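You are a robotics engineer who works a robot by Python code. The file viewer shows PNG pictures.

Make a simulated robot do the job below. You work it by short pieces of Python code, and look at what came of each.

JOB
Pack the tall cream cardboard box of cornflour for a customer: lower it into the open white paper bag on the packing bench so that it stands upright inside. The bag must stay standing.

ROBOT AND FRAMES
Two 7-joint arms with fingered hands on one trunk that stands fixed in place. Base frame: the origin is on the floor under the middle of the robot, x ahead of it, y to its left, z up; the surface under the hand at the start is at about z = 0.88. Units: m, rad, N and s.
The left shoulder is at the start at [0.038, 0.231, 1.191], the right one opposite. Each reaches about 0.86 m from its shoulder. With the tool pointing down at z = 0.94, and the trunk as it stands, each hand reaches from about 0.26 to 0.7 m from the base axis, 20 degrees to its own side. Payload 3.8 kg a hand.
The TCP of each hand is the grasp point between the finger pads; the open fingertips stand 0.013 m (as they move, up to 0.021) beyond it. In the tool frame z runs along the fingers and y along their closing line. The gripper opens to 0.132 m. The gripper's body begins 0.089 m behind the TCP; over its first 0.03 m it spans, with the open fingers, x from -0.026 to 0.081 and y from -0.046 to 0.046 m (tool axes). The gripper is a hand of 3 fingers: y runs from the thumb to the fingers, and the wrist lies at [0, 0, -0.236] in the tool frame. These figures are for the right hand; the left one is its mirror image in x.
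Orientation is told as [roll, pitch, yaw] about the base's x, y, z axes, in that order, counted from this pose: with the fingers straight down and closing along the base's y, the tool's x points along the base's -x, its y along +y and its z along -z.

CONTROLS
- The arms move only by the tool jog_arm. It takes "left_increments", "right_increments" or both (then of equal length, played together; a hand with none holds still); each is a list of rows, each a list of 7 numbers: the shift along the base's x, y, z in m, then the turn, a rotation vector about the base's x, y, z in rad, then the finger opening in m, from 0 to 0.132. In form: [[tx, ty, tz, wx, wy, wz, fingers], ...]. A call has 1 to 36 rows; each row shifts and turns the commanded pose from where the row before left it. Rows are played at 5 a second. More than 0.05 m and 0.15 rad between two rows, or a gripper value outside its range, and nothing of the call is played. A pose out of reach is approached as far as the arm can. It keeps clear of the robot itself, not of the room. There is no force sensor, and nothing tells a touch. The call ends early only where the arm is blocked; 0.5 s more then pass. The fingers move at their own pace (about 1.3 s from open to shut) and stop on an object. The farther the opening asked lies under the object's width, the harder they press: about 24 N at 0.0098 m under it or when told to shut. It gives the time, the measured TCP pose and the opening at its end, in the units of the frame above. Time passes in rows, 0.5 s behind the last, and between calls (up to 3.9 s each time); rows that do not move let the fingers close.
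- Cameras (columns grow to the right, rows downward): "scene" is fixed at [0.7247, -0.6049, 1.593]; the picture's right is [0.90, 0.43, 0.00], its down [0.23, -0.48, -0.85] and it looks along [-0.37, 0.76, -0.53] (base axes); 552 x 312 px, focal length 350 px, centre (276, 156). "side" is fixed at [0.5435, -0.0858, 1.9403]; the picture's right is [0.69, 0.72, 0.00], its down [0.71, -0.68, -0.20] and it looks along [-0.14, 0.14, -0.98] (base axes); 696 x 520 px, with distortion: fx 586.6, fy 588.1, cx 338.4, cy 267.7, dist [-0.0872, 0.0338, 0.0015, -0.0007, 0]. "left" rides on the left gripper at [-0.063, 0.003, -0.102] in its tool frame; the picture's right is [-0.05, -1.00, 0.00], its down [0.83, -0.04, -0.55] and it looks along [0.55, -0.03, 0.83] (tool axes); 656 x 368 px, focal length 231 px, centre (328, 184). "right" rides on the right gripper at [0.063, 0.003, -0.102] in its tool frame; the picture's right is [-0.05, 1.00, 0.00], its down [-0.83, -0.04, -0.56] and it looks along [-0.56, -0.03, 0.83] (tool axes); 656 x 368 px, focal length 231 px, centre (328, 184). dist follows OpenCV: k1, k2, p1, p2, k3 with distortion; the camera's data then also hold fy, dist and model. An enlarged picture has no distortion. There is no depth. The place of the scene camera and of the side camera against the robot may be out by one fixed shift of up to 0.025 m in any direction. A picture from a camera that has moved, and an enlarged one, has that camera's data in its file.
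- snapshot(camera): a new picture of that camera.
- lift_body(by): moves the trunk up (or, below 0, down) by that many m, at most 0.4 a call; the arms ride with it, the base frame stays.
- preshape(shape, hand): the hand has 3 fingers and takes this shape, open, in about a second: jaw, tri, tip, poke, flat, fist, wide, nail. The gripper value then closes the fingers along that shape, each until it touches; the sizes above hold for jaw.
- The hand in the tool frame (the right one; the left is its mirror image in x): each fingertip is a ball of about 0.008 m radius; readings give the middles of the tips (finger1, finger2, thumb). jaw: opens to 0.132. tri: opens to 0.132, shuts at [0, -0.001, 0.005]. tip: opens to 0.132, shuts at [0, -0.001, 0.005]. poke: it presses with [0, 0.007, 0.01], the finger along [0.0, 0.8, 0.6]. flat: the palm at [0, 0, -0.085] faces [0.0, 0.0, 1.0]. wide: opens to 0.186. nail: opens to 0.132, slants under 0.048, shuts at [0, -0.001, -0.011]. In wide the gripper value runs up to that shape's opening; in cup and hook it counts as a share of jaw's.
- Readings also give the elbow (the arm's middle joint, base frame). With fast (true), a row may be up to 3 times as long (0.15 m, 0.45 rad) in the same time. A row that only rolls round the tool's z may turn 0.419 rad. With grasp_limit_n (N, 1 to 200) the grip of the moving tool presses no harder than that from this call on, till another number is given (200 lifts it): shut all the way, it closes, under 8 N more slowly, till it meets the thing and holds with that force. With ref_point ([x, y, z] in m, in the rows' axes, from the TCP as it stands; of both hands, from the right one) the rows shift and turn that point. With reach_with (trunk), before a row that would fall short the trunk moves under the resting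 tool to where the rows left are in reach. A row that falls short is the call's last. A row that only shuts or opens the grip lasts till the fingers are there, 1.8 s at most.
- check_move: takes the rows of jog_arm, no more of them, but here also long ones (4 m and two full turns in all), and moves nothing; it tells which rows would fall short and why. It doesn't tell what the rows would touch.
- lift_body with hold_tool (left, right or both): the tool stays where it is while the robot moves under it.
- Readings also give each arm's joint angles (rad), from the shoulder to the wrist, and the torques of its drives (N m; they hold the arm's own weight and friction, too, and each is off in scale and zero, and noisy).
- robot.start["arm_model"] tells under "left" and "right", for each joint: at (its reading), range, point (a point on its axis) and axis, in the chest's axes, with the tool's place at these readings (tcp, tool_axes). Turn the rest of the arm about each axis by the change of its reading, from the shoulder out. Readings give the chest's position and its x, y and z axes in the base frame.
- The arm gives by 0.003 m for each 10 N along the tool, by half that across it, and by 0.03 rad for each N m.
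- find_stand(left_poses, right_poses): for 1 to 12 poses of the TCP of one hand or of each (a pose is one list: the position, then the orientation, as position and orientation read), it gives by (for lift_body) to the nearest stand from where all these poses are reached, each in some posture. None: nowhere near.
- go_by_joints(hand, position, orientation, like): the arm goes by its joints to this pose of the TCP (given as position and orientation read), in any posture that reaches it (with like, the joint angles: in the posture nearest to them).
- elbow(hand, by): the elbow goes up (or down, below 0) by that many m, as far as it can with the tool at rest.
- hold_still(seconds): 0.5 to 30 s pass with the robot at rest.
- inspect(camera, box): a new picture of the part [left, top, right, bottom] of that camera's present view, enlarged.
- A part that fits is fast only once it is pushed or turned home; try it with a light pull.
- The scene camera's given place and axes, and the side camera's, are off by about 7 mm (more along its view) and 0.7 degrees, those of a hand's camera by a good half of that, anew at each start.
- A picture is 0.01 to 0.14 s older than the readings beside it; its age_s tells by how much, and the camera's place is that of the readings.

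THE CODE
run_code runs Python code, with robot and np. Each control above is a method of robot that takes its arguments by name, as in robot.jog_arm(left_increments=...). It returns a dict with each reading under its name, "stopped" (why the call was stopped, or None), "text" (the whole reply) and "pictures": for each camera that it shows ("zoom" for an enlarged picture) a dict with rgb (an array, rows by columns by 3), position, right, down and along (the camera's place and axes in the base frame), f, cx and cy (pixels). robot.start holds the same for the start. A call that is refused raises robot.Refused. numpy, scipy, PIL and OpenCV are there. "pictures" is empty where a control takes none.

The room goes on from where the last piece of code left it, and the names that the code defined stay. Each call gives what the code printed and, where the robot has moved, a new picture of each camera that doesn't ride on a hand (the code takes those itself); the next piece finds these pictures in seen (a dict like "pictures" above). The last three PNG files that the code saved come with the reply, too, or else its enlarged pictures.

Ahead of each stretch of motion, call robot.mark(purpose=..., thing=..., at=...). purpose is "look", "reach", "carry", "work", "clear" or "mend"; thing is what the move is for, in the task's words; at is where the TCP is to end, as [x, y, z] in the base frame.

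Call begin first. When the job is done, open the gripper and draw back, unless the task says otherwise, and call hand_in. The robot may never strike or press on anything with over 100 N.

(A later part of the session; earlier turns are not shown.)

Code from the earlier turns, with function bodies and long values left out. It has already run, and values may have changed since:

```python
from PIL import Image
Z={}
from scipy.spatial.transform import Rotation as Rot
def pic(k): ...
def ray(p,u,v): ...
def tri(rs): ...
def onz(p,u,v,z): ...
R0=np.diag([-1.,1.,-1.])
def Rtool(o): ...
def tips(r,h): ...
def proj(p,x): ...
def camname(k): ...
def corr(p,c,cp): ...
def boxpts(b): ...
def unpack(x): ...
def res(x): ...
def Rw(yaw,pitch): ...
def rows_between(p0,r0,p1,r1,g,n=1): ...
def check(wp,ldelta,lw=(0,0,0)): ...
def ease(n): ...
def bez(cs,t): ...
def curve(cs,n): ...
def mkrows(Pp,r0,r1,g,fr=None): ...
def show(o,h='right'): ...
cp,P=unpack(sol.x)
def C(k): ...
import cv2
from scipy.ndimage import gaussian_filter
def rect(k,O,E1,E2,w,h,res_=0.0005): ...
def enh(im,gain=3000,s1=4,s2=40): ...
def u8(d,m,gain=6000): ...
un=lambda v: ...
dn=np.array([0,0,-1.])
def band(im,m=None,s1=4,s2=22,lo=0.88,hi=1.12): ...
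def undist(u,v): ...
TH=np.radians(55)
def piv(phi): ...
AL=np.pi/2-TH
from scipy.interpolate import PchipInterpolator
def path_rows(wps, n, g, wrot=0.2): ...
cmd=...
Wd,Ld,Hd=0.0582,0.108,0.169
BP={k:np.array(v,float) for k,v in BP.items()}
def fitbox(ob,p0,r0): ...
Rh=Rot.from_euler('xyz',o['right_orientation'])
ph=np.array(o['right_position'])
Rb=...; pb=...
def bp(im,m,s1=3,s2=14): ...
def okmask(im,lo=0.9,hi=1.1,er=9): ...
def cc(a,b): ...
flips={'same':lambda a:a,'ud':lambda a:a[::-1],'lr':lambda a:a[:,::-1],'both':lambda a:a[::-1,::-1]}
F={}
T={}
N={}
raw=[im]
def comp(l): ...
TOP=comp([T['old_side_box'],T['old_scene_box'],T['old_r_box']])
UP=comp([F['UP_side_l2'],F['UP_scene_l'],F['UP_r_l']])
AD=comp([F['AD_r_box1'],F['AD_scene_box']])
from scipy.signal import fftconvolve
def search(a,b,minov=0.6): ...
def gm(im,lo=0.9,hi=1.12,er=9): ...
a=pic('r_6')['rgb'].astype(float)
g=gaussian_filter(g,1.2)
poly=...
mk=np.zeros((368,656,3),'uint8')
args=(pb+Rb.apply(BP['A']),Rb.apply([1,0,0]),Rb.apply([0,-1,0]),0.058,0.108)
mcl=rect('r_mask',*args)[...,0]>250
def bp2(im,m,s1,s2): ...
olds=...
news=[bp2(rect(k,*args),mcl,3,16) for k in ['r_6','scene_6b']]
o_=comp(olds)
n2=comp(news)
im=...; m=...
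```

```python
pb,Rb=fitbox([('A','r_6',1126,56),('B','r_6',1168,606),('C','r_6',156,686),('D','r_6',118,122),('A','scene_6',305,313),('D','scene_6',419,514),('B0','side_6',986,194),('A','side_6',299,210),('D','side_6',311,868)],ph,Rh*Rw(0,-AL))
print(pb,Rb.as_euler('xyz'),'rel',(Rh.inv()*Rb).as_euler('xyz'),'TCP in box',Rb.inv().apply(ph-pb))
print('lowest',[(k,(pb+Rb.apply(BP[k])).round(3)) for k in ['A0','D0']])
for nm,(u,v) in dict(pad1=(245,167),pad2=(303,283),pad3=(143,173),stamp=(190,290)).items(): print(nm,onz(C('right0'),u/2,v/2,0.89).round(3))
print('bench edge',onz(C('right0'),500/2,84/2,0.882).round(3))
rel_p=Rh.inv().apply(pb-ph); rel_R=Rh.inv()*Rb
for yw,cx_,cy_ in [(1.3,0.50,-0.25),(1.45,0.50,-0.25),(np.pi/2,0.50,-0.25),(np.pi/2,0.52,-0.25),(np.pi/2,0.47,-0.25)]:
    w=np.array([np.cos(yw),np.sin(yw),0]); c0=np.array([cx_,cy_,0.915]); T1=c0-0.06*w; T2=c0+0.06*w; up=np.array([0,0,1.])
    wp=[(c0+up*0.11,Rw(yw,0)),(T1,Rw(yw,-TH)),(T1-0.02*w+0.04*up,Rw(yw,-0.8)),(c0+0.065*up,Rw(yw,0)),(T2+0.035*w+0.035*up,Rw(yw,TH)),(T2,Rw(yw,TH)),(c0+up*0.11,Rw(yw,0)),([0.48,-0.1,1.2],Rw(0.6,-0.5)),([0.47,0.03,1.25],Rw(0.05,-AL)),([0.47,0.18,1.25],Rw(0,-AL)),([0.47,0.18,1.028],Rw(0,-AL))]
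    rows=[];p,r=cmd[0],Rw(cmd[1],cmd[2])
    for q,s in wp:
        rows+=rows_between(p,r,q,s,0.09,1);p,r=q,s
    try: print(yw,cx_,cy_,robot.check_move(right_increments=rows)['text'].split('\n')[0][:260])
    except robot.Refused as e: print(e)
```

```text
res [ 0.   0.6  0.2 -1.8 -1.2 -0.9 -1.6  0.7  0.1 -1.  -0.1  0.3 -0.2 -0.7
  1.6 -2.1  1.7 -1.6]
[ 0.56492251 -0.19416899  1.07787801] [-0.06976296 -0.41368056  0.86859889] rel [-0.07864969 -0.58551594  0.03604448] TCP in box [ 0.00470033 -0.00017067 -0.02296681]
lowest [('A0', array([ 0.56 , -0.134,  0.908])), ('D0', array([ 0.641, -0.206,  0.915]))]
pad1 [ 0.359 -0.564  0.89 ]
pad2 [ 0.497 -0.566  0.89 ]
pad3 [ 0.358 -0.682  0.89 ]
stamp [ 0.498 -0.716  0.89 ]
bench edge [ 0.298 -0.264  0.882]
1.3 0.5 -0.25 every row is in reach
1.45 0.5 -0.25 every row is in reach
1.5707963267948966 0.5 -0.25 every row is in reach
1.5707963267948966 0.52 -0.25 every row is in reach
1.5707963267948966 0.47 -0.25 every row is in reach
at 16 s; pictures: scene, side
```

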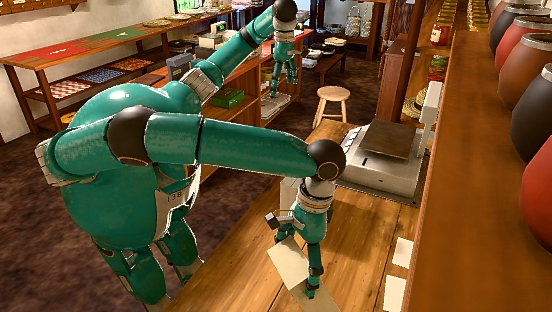

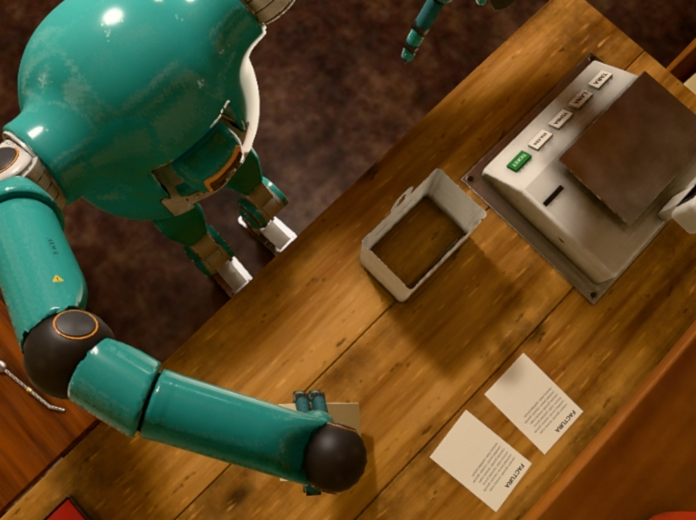

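```python
def pose_rows(wps,n,g,wrot=0.2,a=0.22):
    # wps: (position, Rotation)
    E=np.unwrap(np.array([r.as_euler('xyz') for _,r in wps]),axis=0)
    A=np.c_[np.array([p for p,_ in wps],float),E]; W=np.array([1,1,1,wrot,wrot,wrot])
    s=np.r_[0,np.cumsum(np.linalg.norm(np.diff(A,axis=0)*W,axis=1))]
    t=(np.arange(n)+.5)/n; v=np.minimum(1,np.minimum(t/a,(1-t)/a)); e=np.r_[0,np.cumsum(v)]; e/=e[-1]
    B=PchipInterpolator(s,A)(e*s[-1]); Rs=Rot.from_euler('xyz',B[:,3:])
    gs=g if hasattr(g,'__len__') else [g]*n
    rows=[list(map(float,[*(B[i+1,:3]-B[i,:3]),*(Rs[i+1]*Rs[i].inv()).as_rotvec(),gs[i]])) for i in range(n)]
    print('max step',np.linalg.norm(np.array(rows)[:,:3],axis=1).max().round(3),np.linalg.norm(np.array(rows)[:,3:6],axis=1).max().round(3))
    return rows,B[:,:3],Rs
def hand_from_box(pbx,Rbx):
    Rh_=Rbx*rel_R.inv(); return pbx-Rh_.apply(rel_p),Rh_
def box_from_edge(e,yaw,elev):
    R=Rw(yaw,elev-np.pi/2); return np.array(e)-R.apply([-Wd/2,0,-Hd]),R
YW=1.5; w=np.array([np.cos(YW),np.sin(YW),0]); E0=np.array([0.50,-0.245,0.882])+w*0.0845
cur=(cmd[0],Rw(cmd[1],cmd[2]))
wps=[cur,hand_from_box(*box_from_edge([0.545,-0.163,0.905],1.25,np.radians(48))),
     hand_from_box(*box_from_edge(E0+[0.003,0,0.008],YW-0.02,np.radians(28))),
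     hand_from_box(*box_from_edge(E0+[0,0,0.002],YW,np.radians(14))),
     hand_from_box(*box_from_edge(E0+[0,0,0.001],YW,0.0))]
rr,Pp,Rs=pose_rows(wps,18,0.09)
for p_,r_ in zip(Pp,Rs):
    lows=[(p_+r_.apply(rel_p+rel_R.apply(BP[k])))[2] for k in BP]; camz=(p_+(r_.as_matrix()@R0)@np.array([0.081,0,-0.089]))[2]
    print(p_.round(3),r_.as_euler('xyz').round(2),round(min(lows),4),round(camz,3))
c=robot.check_move(right_increments=rr); print(c['text'].split('\n')[0])
if 'every row' in c['text']:
    robot.mark(purpose='mend',thing='box of cornflour',at=[float(v) for v in wps[-1][0]])
    o=robot.jog_arm(right_increments=rr); show(o)
    cur=wps[-1]
    Z['right7']=robot.snapshot(camera='right')
    Image.fromarray(pic('right7')['rgb']).resize((1312,736),Image.LANCZOS).save('right7.png')
    Z['side_7']=robot.inspect(camera='side',box=[170,340,340,500])
    Image.fromarray(pic('side_7')['rgb']).save('side_7.png')
```

```text
max step 0.017 0.107
[ 0.576 -0.185  1.06 ] [0.   0.17 0.84] 0.9095 1.161
[ 0.574 -0.186  1.06 ] [0.   0.16 0.85] 0.9097 1.161
[ 0.569 -0.19   1.059] [0.01 0.14 0.89] 0.91 1.159
[ 0.561 -0.195  1.058] [0.02 0.11 0.95] 0.9101 1.155
[ 0.551 -0.203  1.054] [0.04 0.06 1.03] 0.9096 1.147
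[ 0.54  -0.213  1.049] [ 0.05 -0.01  1.11] 0.9083 1.137
[ 0.53  -0.222  1.043] [ 0.06 -0.08  1.19] 0.9067 1.125
[ 0.522 -0.232  1.036] [ 0.06 -0.15  1.26] 0.905 1.112
[ 0.515 -0.242  1.028] [ 0.06 -0.22  1.33] 0.9024 1.096
[ 0.508 -0.252  1.016] [ 0.06 -0.3   1.4 ] 0.8984 1.077
[ 0.502 -0.262  1.004] [ 0.06 -0.39  1.45] 0.894 1.055
[ 0.499 -0.272  0.99 ] [ 0.06 -0.48  1.49] 0.8904 1.032
[ 0.498 -0.281  0.977] [ 0.06 -0.58  1.5 ] 0.8876 1.007
[ 0.497 -0.289  0.962] [ 0.06 -0.68  1.51] 0.8851 0.98
[ 0.497 -0.296  0.947] [ 0.06 -0.78  1.51] 0.8836 0.954
[ 0.496 -0.301  0.934] [ 0.06 -0.87  1.51] 0.883 0.93
[ 0.496 -0.304  0.924] [ 0.06 -0.93  1.51] 0.8829 0.912
[ 0.496 -0.306  0.919] [ 0.05 -0.97  1.51] 0.883 0.902
[ 0.496 -0.306  0.917] [ 0.05 -0.98  1.51] 0.883 0.899
every row is in reach
stopped None t 19.9
  right position [0.4956, -0.3077, 0.9157]
  right orientation [0.049, -0.983, 1.516]
  right width 0.105
  right fingertips [[0.012, 0.0574, 0.0067], [-0.0122, 0.0558, 0.0071], [0.0004, -0.0642, 0.0047]]
  right joint angles [1.545, 1.396, -1.813, 1.274, -0.129, 1.21, -0.394]
  right joint torques [13.86, 5.95, 5.82, -1.59, 1.19, 0.96, 0.14]
  right elbow [0.2348, -0.5011, 1.1917]
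at 20 s; pictures: scene, side, right7.png, side_7.png
```

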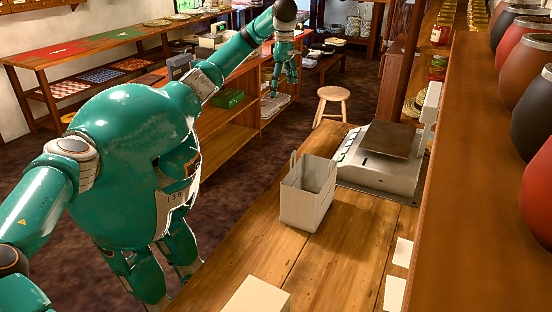

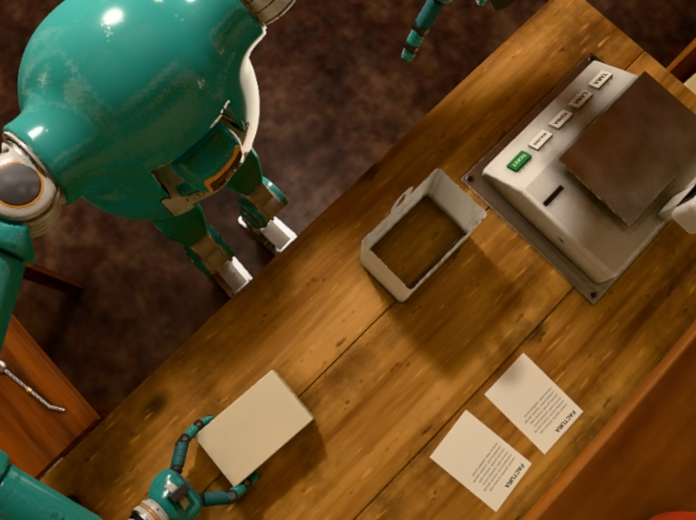

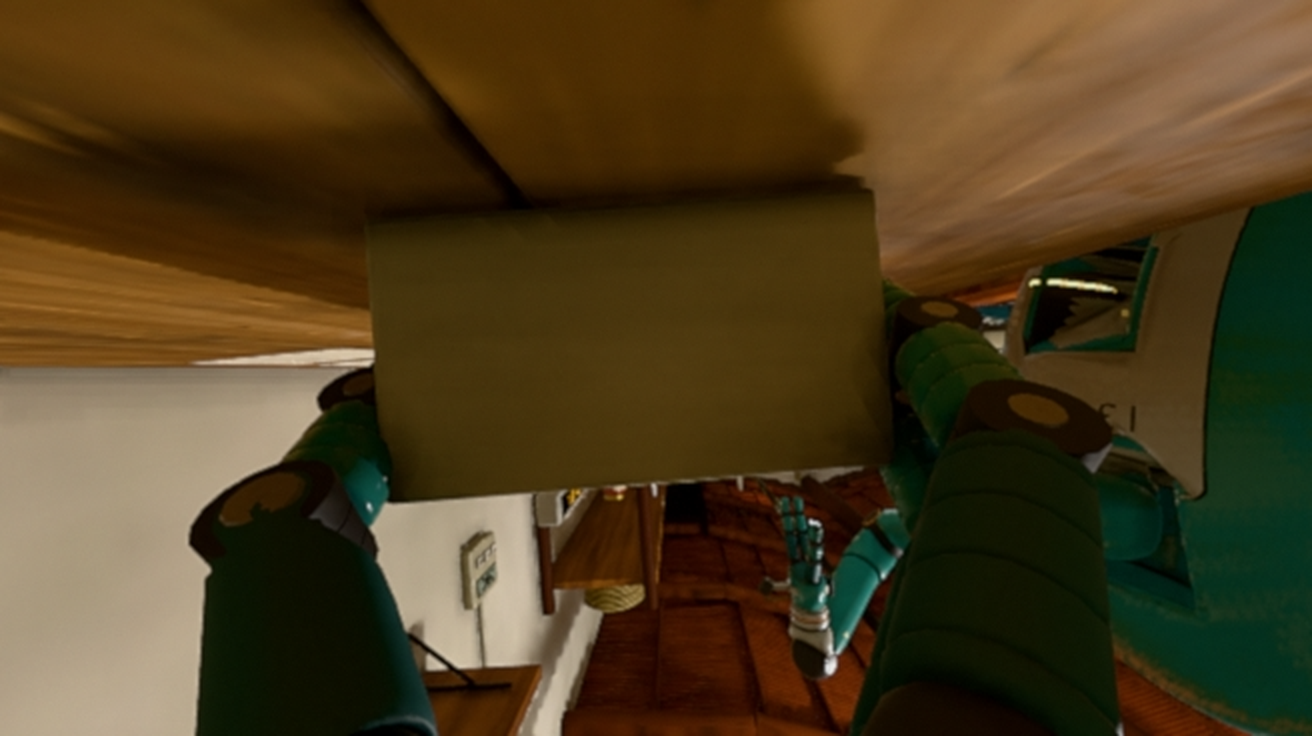

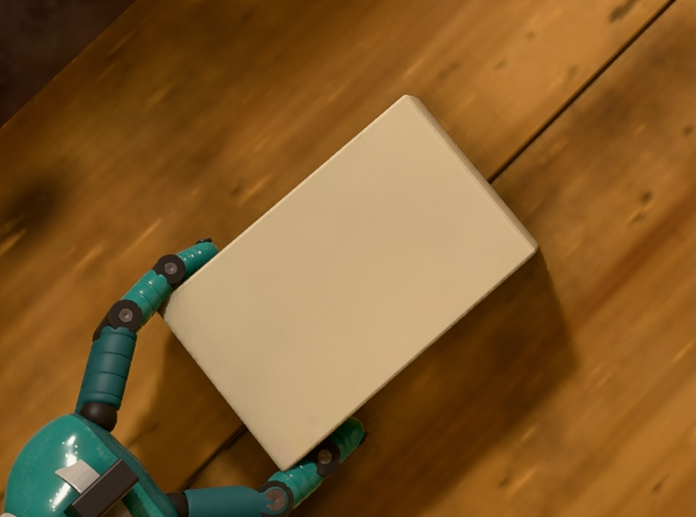

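```python
k7={n_:onz(C('side_7'),u,v,0.9402) for n_,(u,v) in dict(b=(406,94),c=(536,249),d=(283,471),a=(162,314)).items()}
for n_,v in k7.items(): print(n_,v.round(4))
topmid=(k7['b']+k7['c'])/2; w=un(topmid-(k7['a']+k7['d'])/2); YW=float(np.arctan2(w[1],w[0])); up=np.array([0,0,1.]); print(topmid,YW)
c0=topmid-0.0845*w; c0[2]=0.915
G3=topmid-0.024*w; G3[2]=0.915; R3=Rw(YW,TH)
pre3=G3+0.026*w+0.036*up
wps=[cur,(cur[0]-0.014*w+0.03*up,Rw(YW,-0.88)),(c0-0.05*w+0.058*up,Rw(YW,-0.5)),(c0+0.066*up,Rw(YW,0.05)),(c0+0.06*w+0.058*up,Rw(YW,0.65)),(pre3,R3)]
rr,Pp,Rs=pose_rows(wps,19,0.132)
# how deep the box reaches between the fingers along the way (must stay under about 0.035)
def depth_in(p_,r_):
    Rt=r_.as_matrix()@R0; best=0
    for x in np.linspace(-0.022,0.022,5):
        for z in np.linspace(0.01,-0.1,56):
            X_=p_+Rt@np.array([x,0,z]); s=(X_-c0)@w
            if abs(s)<0.0845 and X_[2]<0.9402: best=min(best,z)
    return round(-best,3)
print([depth_in(p_,r_) for p_,r_ in zip(Pp,Rs)], depth_in(G3,R3))
rr=[[0,0,0,0,0,0,0.132]]+rr
c=robot.check_move(right_increments=rr); print(c['text'].split('\n')[0])
if 'every row' in c['text']:
    robot.mark(purpose='mend',thing='box of cornflour',at=[float(v) for v in pre3])
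    o=robot.jog_arm(right_increments=rr); show(o)
    cur=wps[-1]
    Z['right8']=robot.snapshot(camera='right')
    Image.fromarray(pic('right8')['rgb']).resize((1312,736),Image.LANCZOS).save('right8.png')
    Z['side_8']=robot.inspect(camera='side',box=[170,340,340,500])
    Image.fromarray(pic('side_8')['rgb']).resize((1392,1034),Image.LANCZOS).save('side_8.png')
```

```text
b [ 0.4531 -0.1606  0.9402]
c [ 0.5593 -0.1668  0.9402]
d [ 0.5479 -0.3362  0.9402]
a [ 0.4463 -0.3288  0.9402]
[ 0.50619885 -0.1636572   0.9402    ] 1.516977983697131
max step 0.015 0.15
[np.float64(0.03), np.float64(0.028), np.float64(0.018), np.float64(0.006), 0, 0, 0, 0, 0, 0, 0, 0, 0, 0, 0, 0, 0, 0, 0, 0] 0.028
every row is in reach
stopped None t 25.0
  right position [0.5049, -0.1625, 0.9502]
  right orientation [-0.002, 0.96, 1.517]
  right width 0.1309
  right fingertips [[0.0117, 0.0729, 0.0061], [-0.0122, 0.073, 0.0043], [-0.0004, -0.0757, 0.0035]]
  right joint angles [2.194, 0.25, -2.293, 1.204, -1.173, 1.705, 1.103]
  right joint torques [17.35, 5.94, 0.88, -3.39, -0.3, 0.83, 0.15]
  right elbow [0.3481, -0.1479, 1.2599]
at 25 s; pictures: scene, side, right8.png, side_8.png
```

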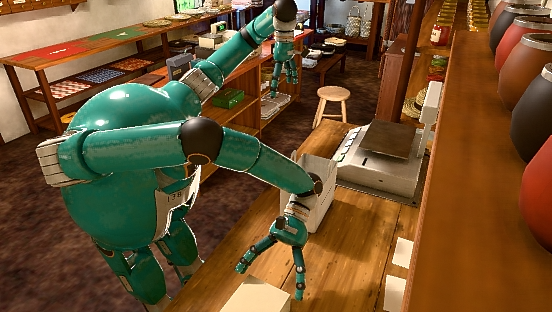

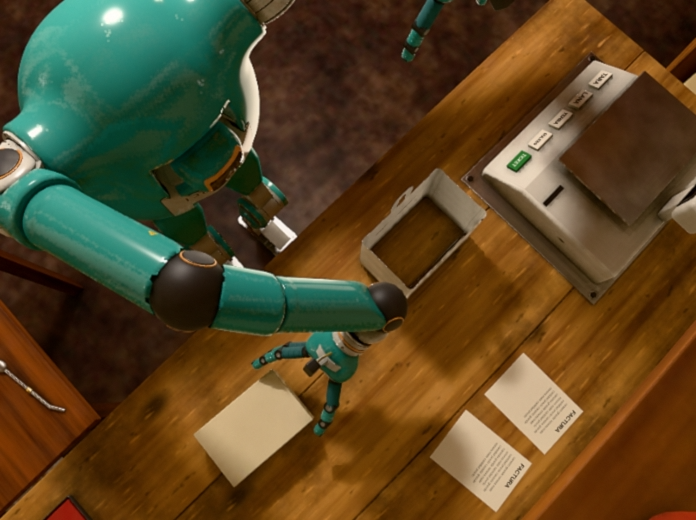

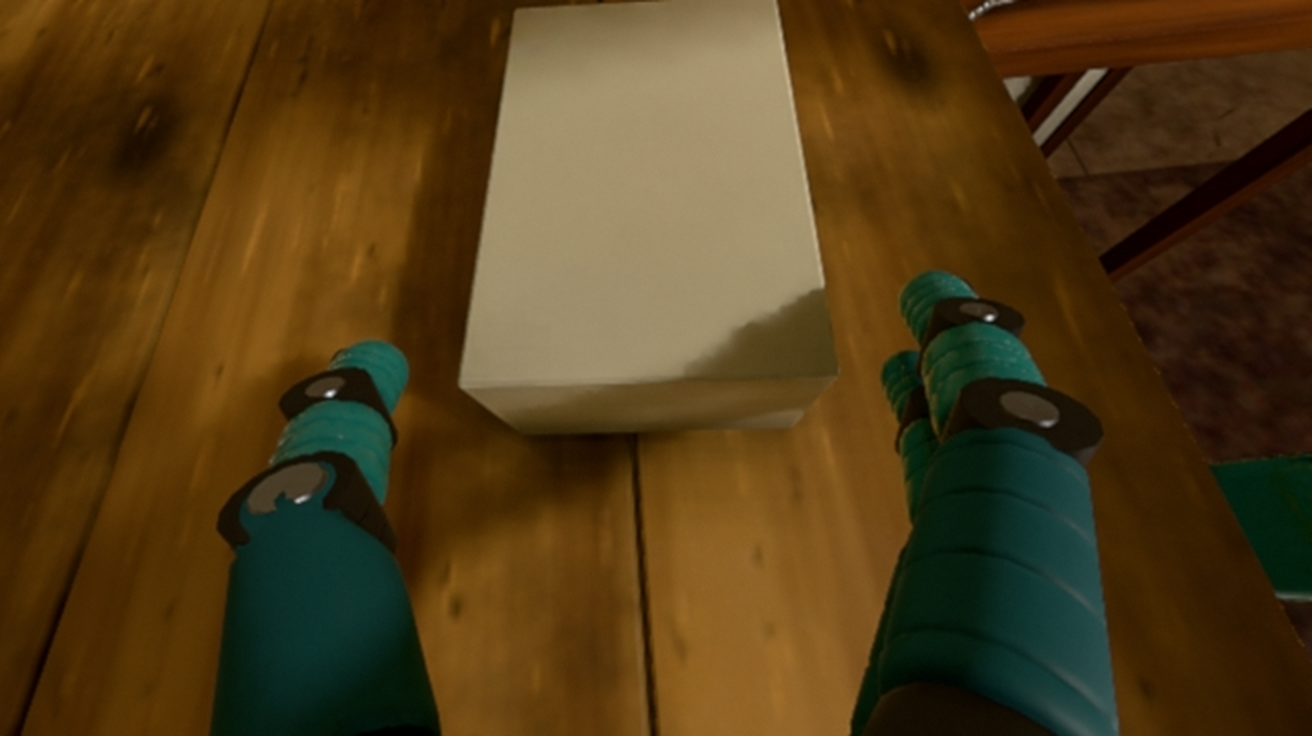

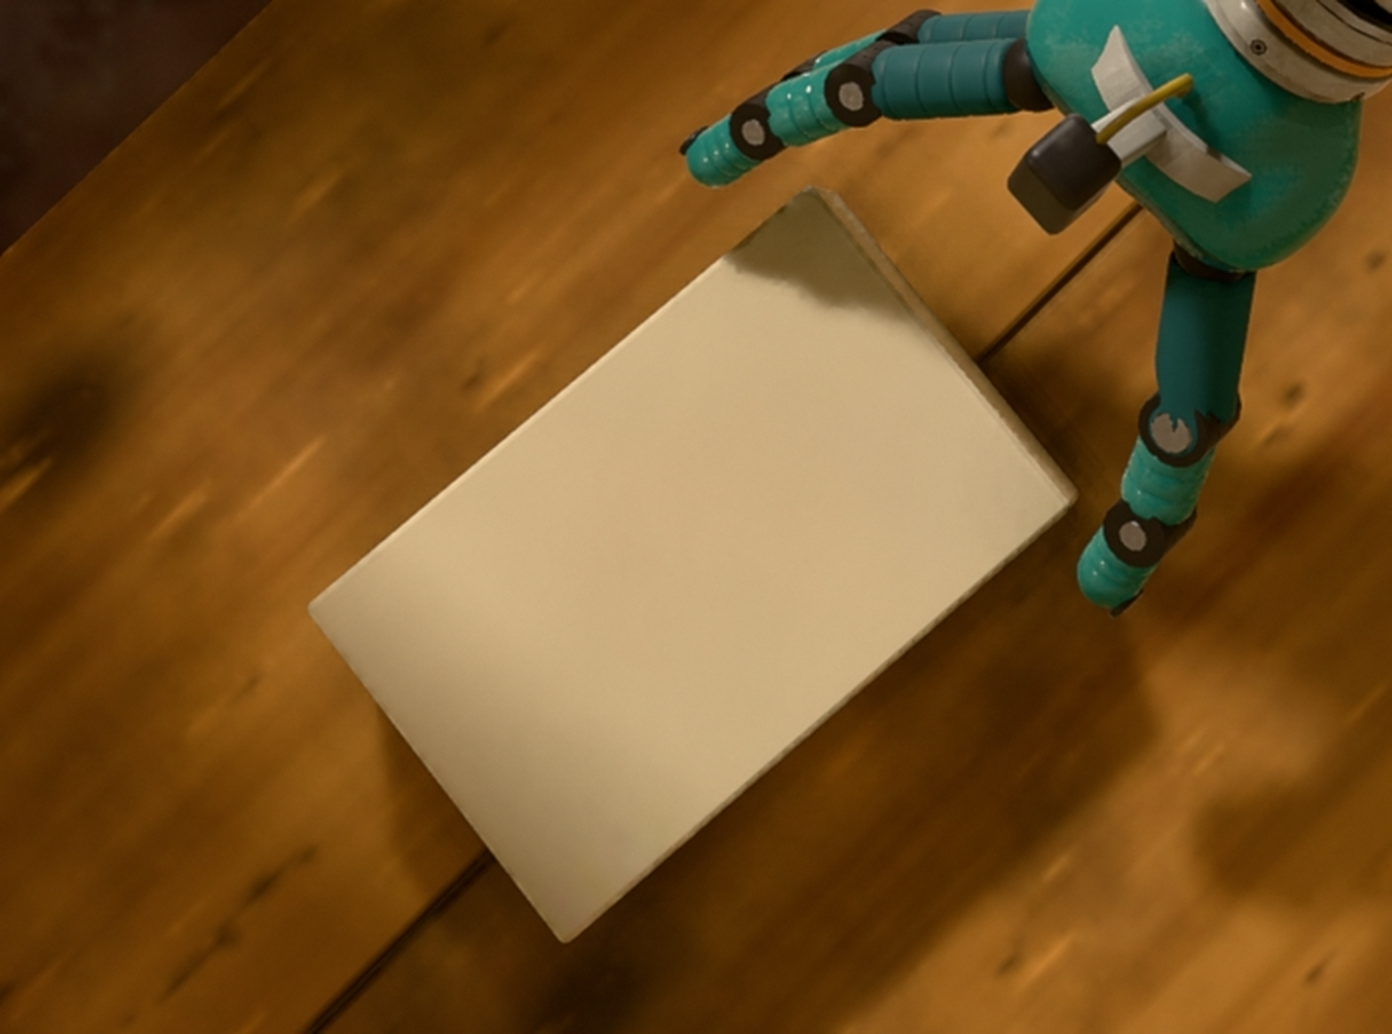

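```python
k8={n_:onz(C('side_8'),u/2,v/2,0.9402) for n_,(u,v) in dict(b=(806,188),c=(1070,502),d=(565,945),a=(306,608)).items()}
kr={n_:onz(C('right8'),u/2,v/2,0.9402) for n_,(u,v) in dict(b=(838,375),c=(458,387),d=(514,9)).items()}
for n_,v in k8.items(): print(n_,v.round(4),kr.get(n_,np.zeros(3)).round(4))
topmid=(k8['b']+k8['c']+kr['b']+kr['c'])/4; w=un((k8['b']+k8['c'])/2-(k8['a']+k8['d'])/2); YW=float(np.arctan2(w[1],w[0])); print(topmid,YW)
G3n=topmid-0.024*w; G3n[2]=0.9155; print(G3n,G3)
if np.linalg.norm(G3n-G3)<0.006:
    G3=G3n; R3=Rw(YW,TH)
    rr=mkrows(curve([cur[0],G3],5),cur[1],R3,0.132)+[[0,0,0,0,0,0,0.132],[0,0,0,0,0,0,0.09]]
    robot.mark(purpose='mend',thing='box of cornflour',at=[float(v) for v in G3])
    o=robot.jog_arm(right_increments=rr); show(o)
    cur=(G3,R3)
    Z['right9']=robot.snapshot(camera='right')
    Image.fromarray(pic('right9')['rgb']).resize((1312,736),Image.LANCZOS).save('right9.png')
    Z['side_9']=robot.inspect(camera='side',box=[170,340,340,500])
    Image.fromarray(pic('side_9')['rgb']).resize((1392,1034),Image.LANCZOS).save('side_9.png')
```

```text
b [ 0.452  -0.1617  0.9402] [ 0.4535 -0.1583  0.9402]
c [ 0.5597 -0.1678  0.9402] [ 0.561  -0.1659  0.9402]
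d [ 0.5482 -0.3369  0.9402] [ 0.5496 -0.3352  0.9402]
a [ 0.4393 -0.3288  0.9402] [0. 0. 0.]
[ 0.50654545 -0.16345028  0.9402    ] 1.4991501204623603
[ 0.50482741 -0.18738871  0.9155    ] [ 0.50490783 -0.18762246  0.915     ]
stopped None t 27.2
  right position [0.5046, -0.1886, 0.9156]
  right orientation [-0.003, 0.959, 1.499]
  right width 0.1181
  right fingertips [[0.0114, 0.0609, 0.0052], [-0.0125, 0.0612, 0.0046], [-0.0001, -0.0698, 0.0059]]
  right joint angles [2.108, 0.281, -2.3, 1.22, -1.23, 1.663, 1.148]
  right joint torques [16.3, 4.82, 1.06, -2.82, -0.05, 0.99, 0.14]
  right elbow [0.3567, -0.1625, 1.2362]
at 27 s; pictures: scene, side, right9.png, side_9.png
```

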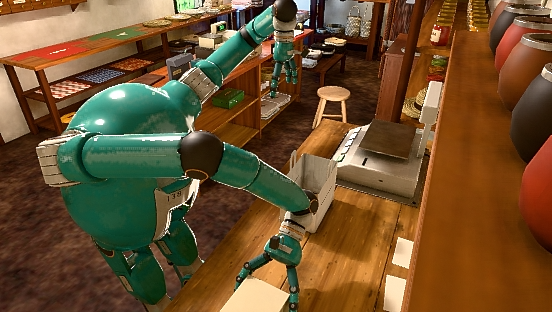

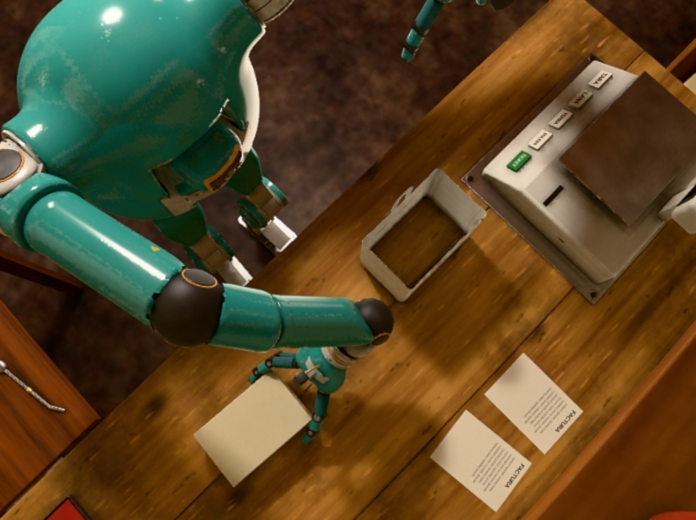

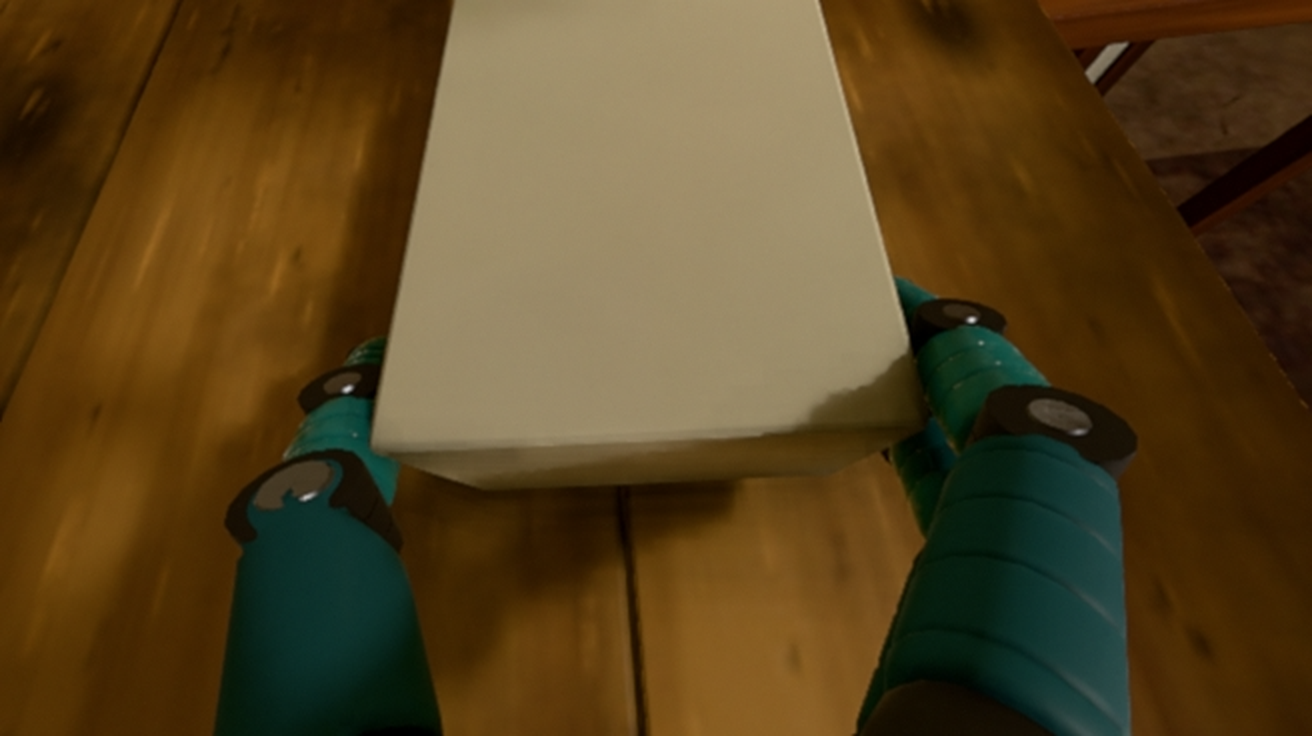

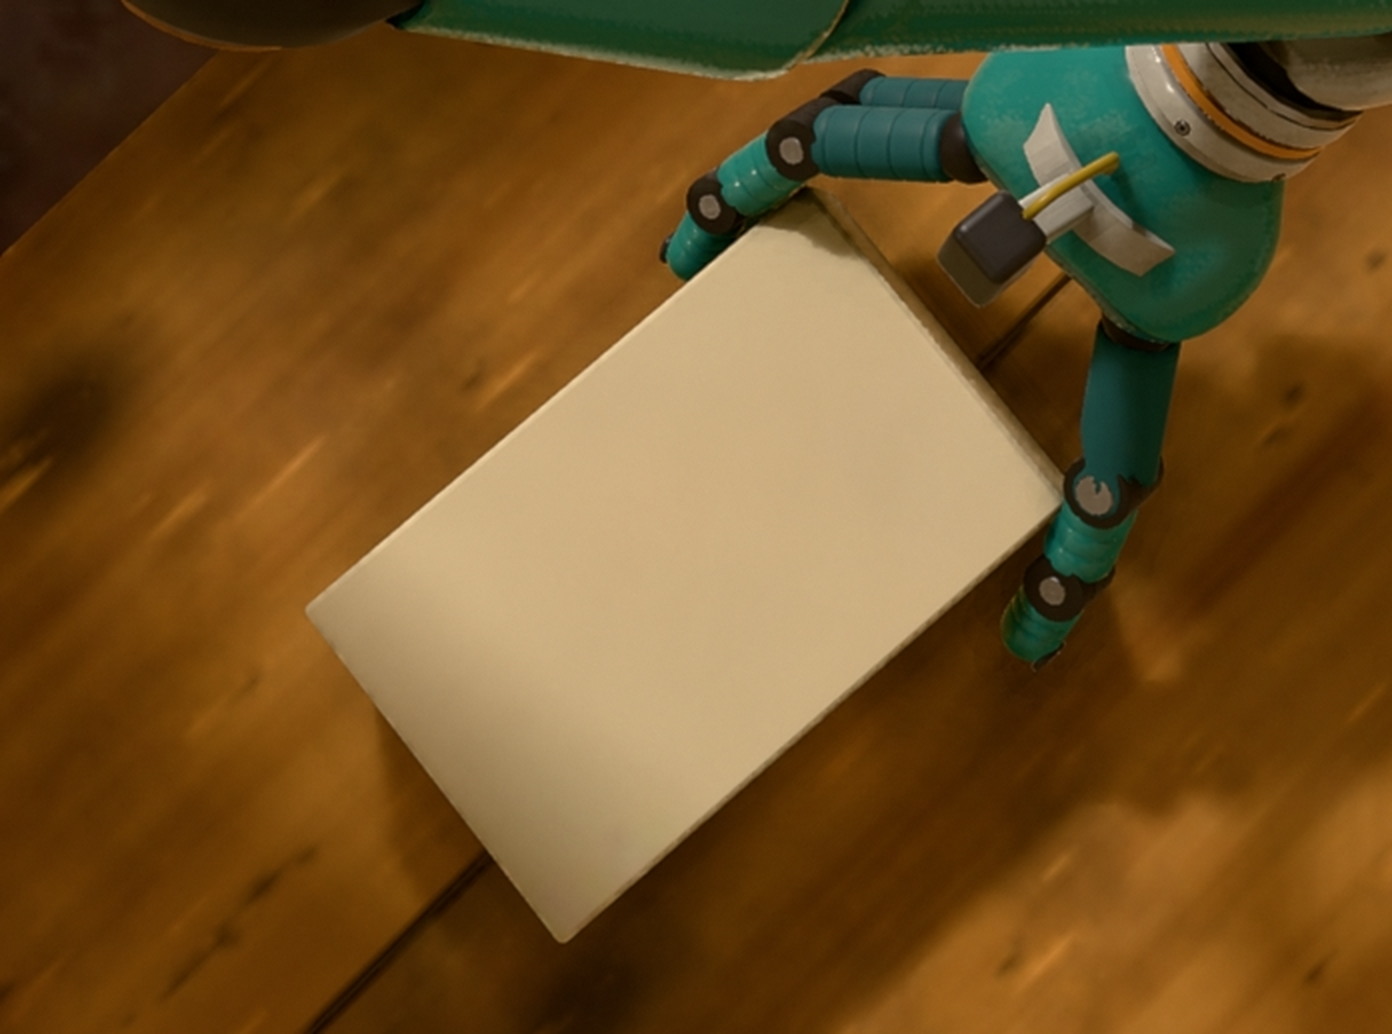

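```python
s=robot.inspect(camera='side',box=[280,390,340,455]); Z['side_9b']=s
print(s['text'][:900])
Image.fromarray(pic('side_9b')['rgb']).save('side_9b.png')
Z['scene_9']=robot.inspect(camera='scene',box=[220,240,330,312])
Image.fromarray(pic('scene_9')['rgb']).resize((1104,624),Image.LANCZOS).save('scene_9.png')
c=robot.check_move(right_increments=[[0,0,0,0,0,0,0.09]]); print(c['text'])
```

```text
7.84 times; it has an f, cx and cy of its own
every row is in reach
right fingertips at the last pose, as now bent (base frame): [[0.443, -0.194, 0.922], [0.444, -0.181, 0.903], [0.574, -0.198, 0.912]]
at 27 s; pictures: scene, side, side_9b.png, scene_9.png
```

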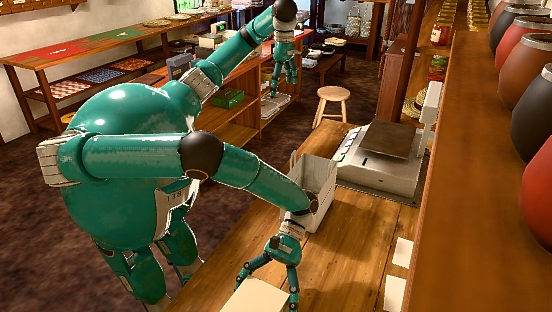

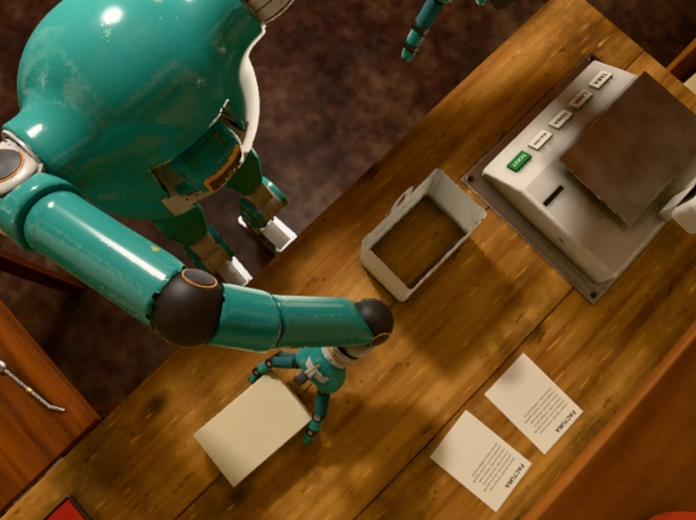

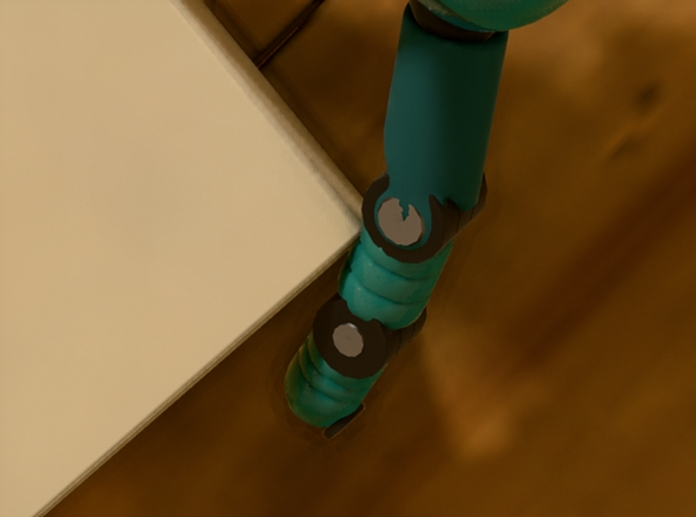

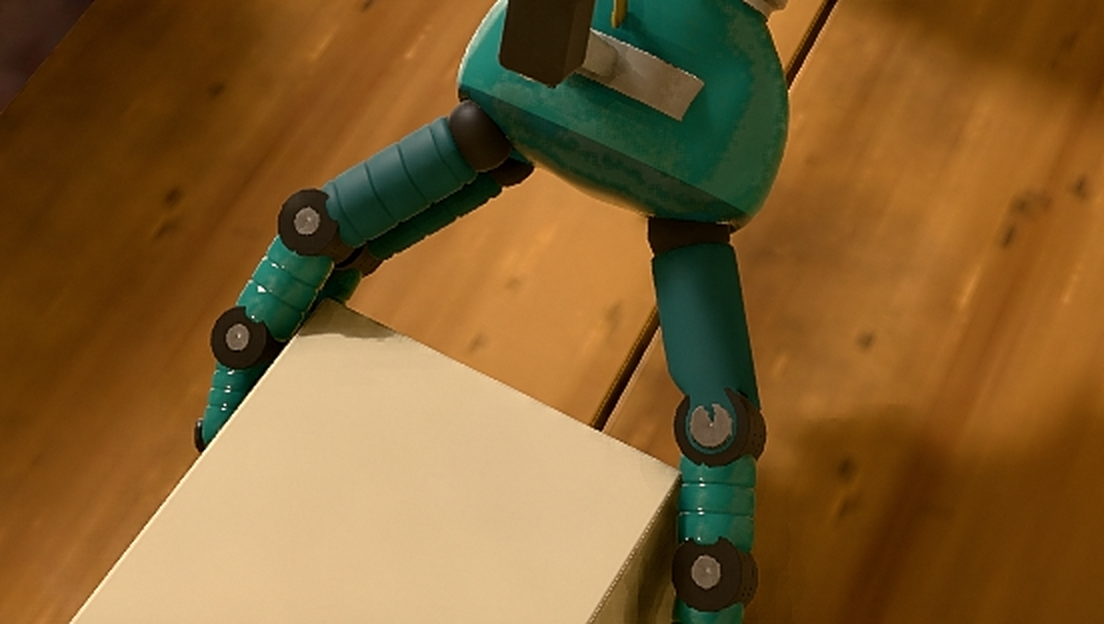

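```python
side_v=np.array([-w[1],w[0],0])
G4=G3+0.007*w+0.0032*up-0.0012*side_v
d=(G4-G3)/2
rr=[[0,0,0,0,0,0,0.132],[*map(float,d),0,0,0,0.132],[*map(float,d),0,0,0,0.132],[0,0,0,0,0,0,0.132],[0,0,0,0,0,0,0.09]]
robot.mark(purpose='mend',thing='box of cornflour',at=[float(v) for v in G4])
o=robot.jog_arm(right_increments=rr); show(o)
cur=(G4,R3)
Z['right10']=robot.snapshot(camera='right')
Image.fromarray(pic('right10')['rgb']).resize((1312,736),Image.LANCZOS).save('right10.png')
Z['side_10']=robot.inspect(camera='side',box=[170,340,340,500])
Image.fromarray(pic('side_10')['rgb']).resize((1392,1034),Image.LANCZOS).save('side_10.png')
```

```text
stopped None t 30.3
  right position [0.5054, -0.1813, 0.9183]
  right orientation [-0.001, 0.96, 1.504]
  right width 0.1132
  right fingertips [[0.0118, 0.0633, 0.0081], [-0.012, 0.0613, 0.0055], [-0.0001, -0.0588, 0.0063]]
  right joint angles [2.11, 0.265, -2.292, 1.196, -1.225, 1.681, 1.136]
  right joint torques [17.31, 5.04, 0.97, -3.14, -0.04, 1.0, 0.03]
  right elbow [0.359, -0.1578, 1.2374]
at 30 s; pictures: scene, side, right10.png, side_10.png
```

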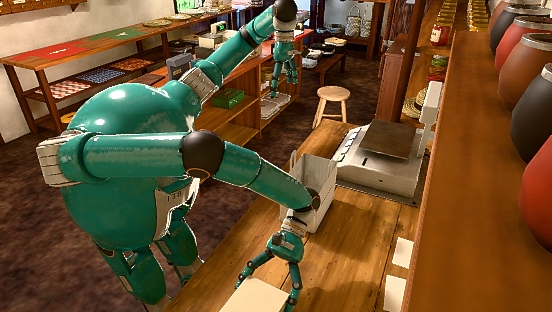

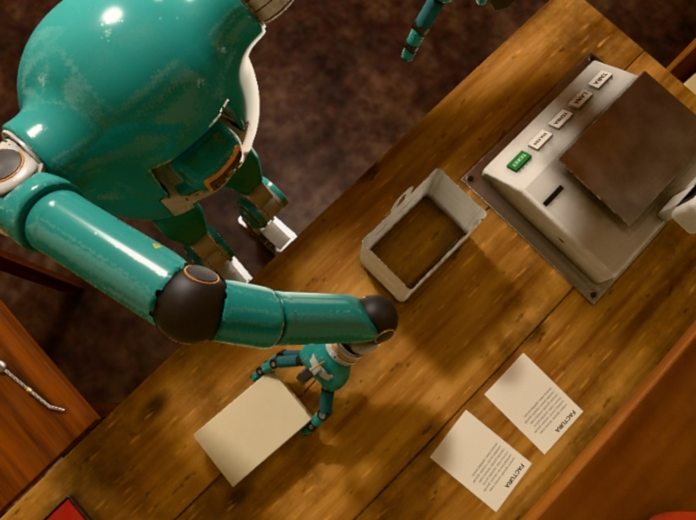

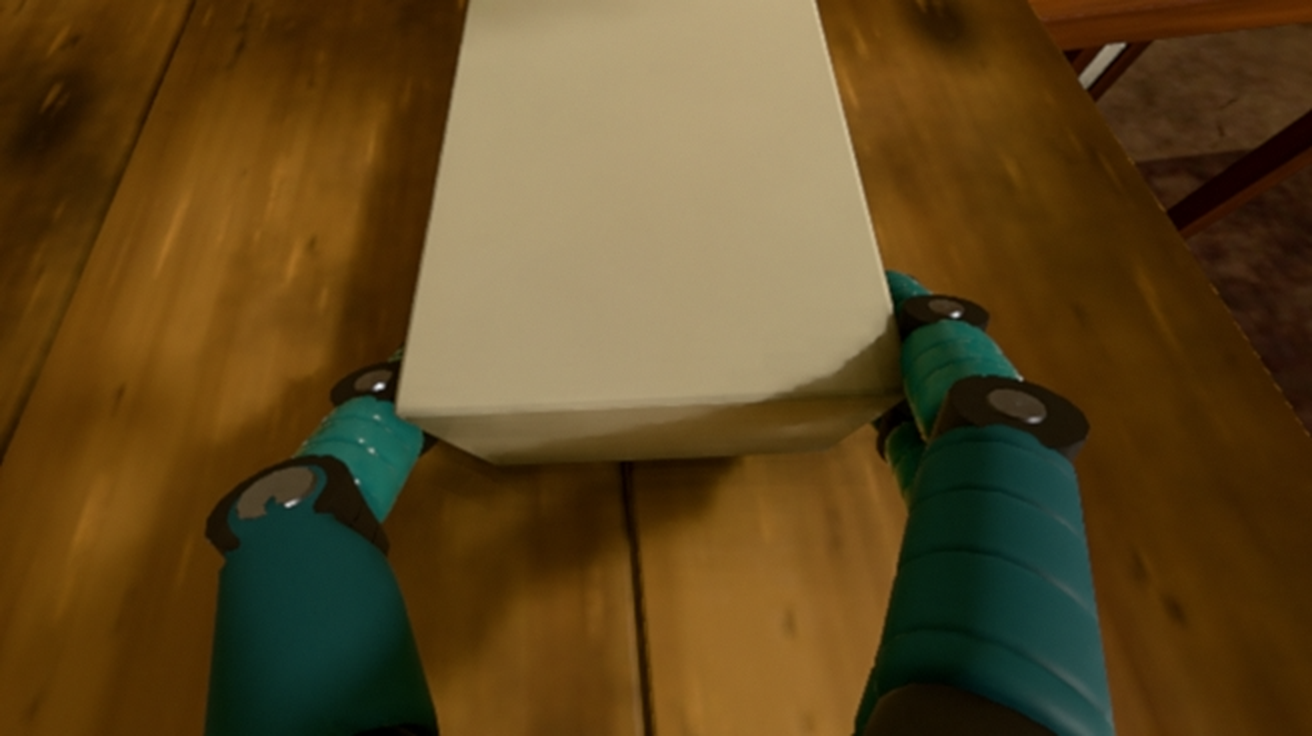

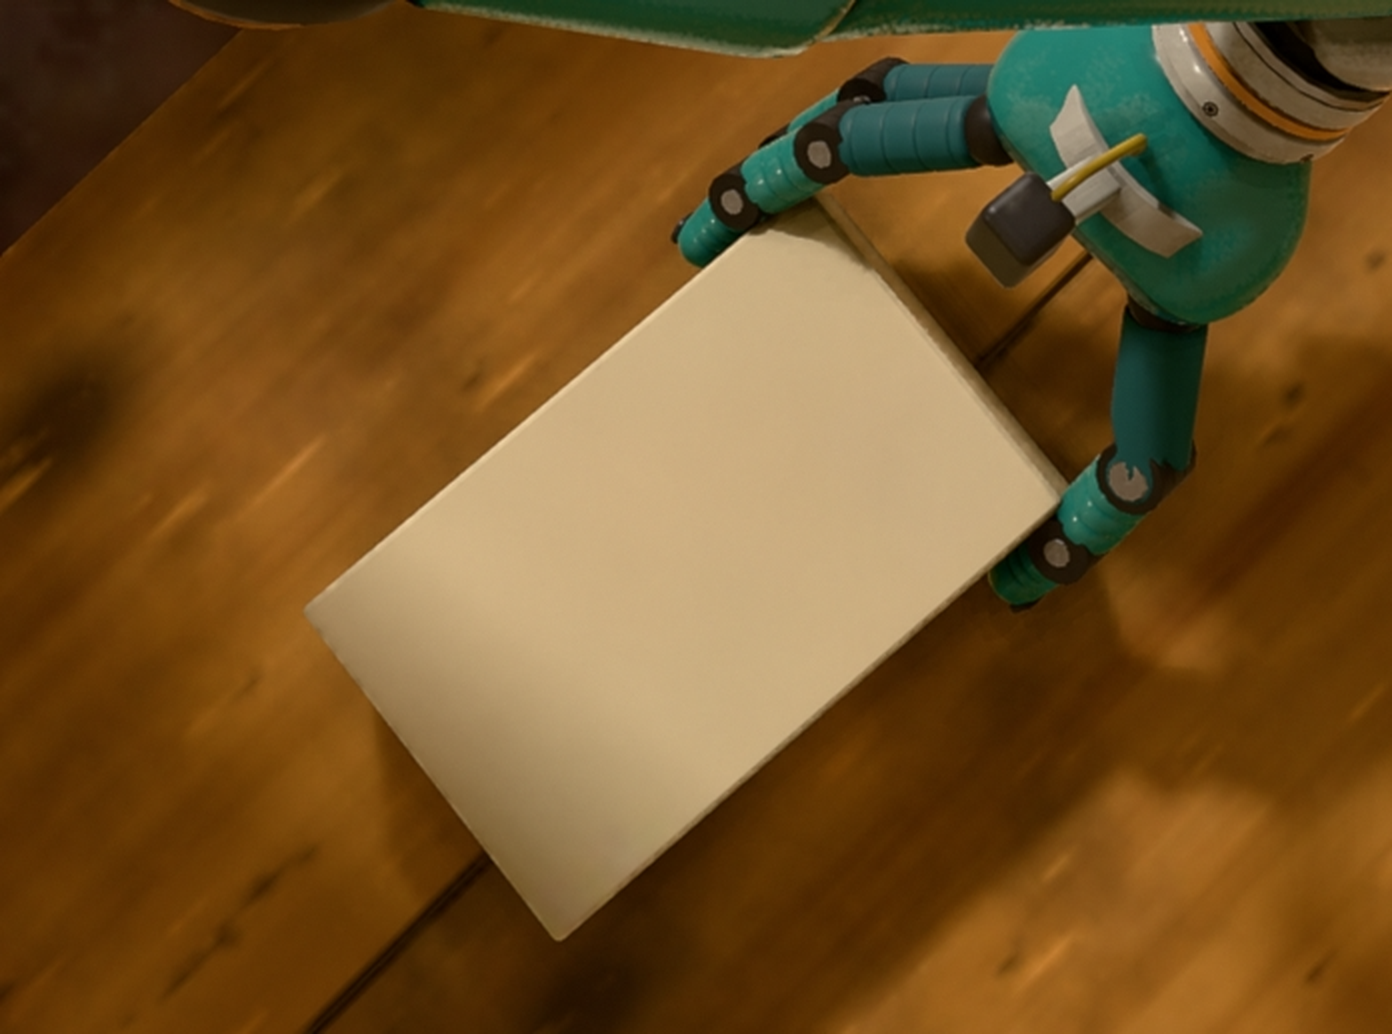

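```python
k10={n_:onz(C('side_10'),u/2,v/2,0.9402) for n_,(u,v) in dict(d=(561,943),a=(302,609)).items()}
edge=(k10['a']+k10['d'])/2; edge[2]=0.882; print(edge)
axis=-np.array([-w[1],w[0],0])
def piv2(phi):
    Rp=Rot.from_rotvec(phi*axis); return edge+Rp.apply(G4-edge)+[0,0,0.002*phi],Rp*R3
wps=[piv2(np.radians(a)) for a in (0,12,24,36,48)]
wps+=[(np.array([0.499,-0.258,1.05]),Rw(YW-0.08,TH-np.radians(68))),(np.array([0.497,-0.235,1.09]),Rw(YW-0.35,-AL))]
rr,Pp,Rs=pose_rows(wps,21,0.09)
# box corners, riding with the hand from where it lies now
cs=np.array([edge+w*s+side_v*t+up*h for s in (0,0.169) for t in (-0.054,0.054) for h in (0,0.058)]); cs_h=R3.inv().apply(cs-G4)
for p_,r_ in zip(Pp,Rs): print(p_.round(3),r_.as_euler('xyz').round(2),(p_+r_.apply(cs_h))[:,2].min().round(4))
c=robot.check_move(right_increments=rr); print(c['text'].split('\n')[0])
if 'every row' in c['text']:
    robot.mark(purpose='mend',thing='box of cornflour',at=[float(v) for v in wps[-1][0]])
    o=robot.jog_arm(right_increments=rr); show(o)
    cur=wps[-1]
    Z['right11']=robot.snapshot(camera='right')
    Image.fromarray(pic('right11')['rgb']).resize((1312,736),Image.LANCZOS).save('right11.png')
    Z['side_11']=robot.inspect(camera='side',box=[170,340,340,500])
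    Image.fromarray(pic('side_11')['rgb']).resize((1392,1034),Image.LANCZOS).save('side_11.png')
    Z['scene_11']=robot.inspect(camera='scene',box=[170,180,340,312])
    Image.fromarray(pic('scene_11')['rgb']).resize((1104,624),Image.LANCZOS).save('scene_11.png')
```

```text
[ 0.49294757 -0.33349888  0.882     ]
max step 0.018 0.117
[ 0.507 -0.18   0.919] [-0.    0.96  1.5 ] 0.882
[ 0.506 -0.181  0.92 ] [0.   0.95 1.5 ] 0.882
[ 0.506 -0.182  0.925] [0.   0.92 1.5 ] 0.8821
[ 0.506 -0.185  0.933] [0.   0.87 1.5 ] 0.8823
[ 0.506 -0.189  0.944] [0.  0.8 1.5] 0.8824
[ 0.506 -0.195  0.957] [0.   0.71 1.5 ] 0.8825
[ 0.505 -0.202  0.97 ] [0.   0.61 1.5 ] 0.8827
[ 0.504 -0.211  0.982] [-0.    0.52  1.5 ] 0.8829
[ 0.504 -0.221  0.993] [-0.    0.42  1.5 ] 0.8831
[ 0.503 -0.232  1.004] [-0.    0.33  1.5 ] 0.8833
[ 0.502 -0.247  1.012] [0.   0.24 1.5 ] 0.8832
[ 0.501 -0.258  1.021] [0.   0.14 1.5 ] 0.8835
[ 0.5   -0.258  1.029] [0.   0.03 1.49] 0.8847
[ 0.5   -0.258  1.038] [ 0.   -0.08  1.47] 0.887
[ 0.499 -0.258  1.047] [ 0.   -0.19  1.43] 0.8916
[ 0.499 -0.257  1.056] [ 0.   -0.29  1.39] 0.8984
[ 0.498 -0.254  1.065] [-0.   -0.38  1.34] 0.9069
[ 0.498 -0.248  1.074] [ 0.   -0.47  1.28] 0.9165
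[ 0.497 -0.243  1.081] [ 0.   -0.53  1.23] 0.9248
[ 0.497 -0.239  1.086] [ 0.   -0.58  1.18] 0.9312
[ 0.497 -0.236  1.089] [-0.   -0.6   1.16] 0.9351
[ 0.497 -0.235  1.09 ] [-0.   -0.61  1.15] 0.9364
every row is in reach
stopped None t 34.9
  right position [0.4951, -0.2363, 1.0904]
  right orientation [-0.002, -0.605, 1.15]
  right width 0.1105
  right fingertips [[0.0109, 0.0626, 0.007], [-0.012, 0.0613, 0.0055], [0.0003, -0.0574, 0.0056]]
  right joint angles [2.246, 1.58, -1.923, 1.831, -0.812, 0.953, 0.873]
  right joint torques [12.92, -1.33, 6.93, -2.75, 0.67, -0.82, 0.15]
  right elbow [0.1764, -0.5008, 1.3068]
at 35 s; pictures: scene, side, right11.png, side_11.png, scene_11.png
```

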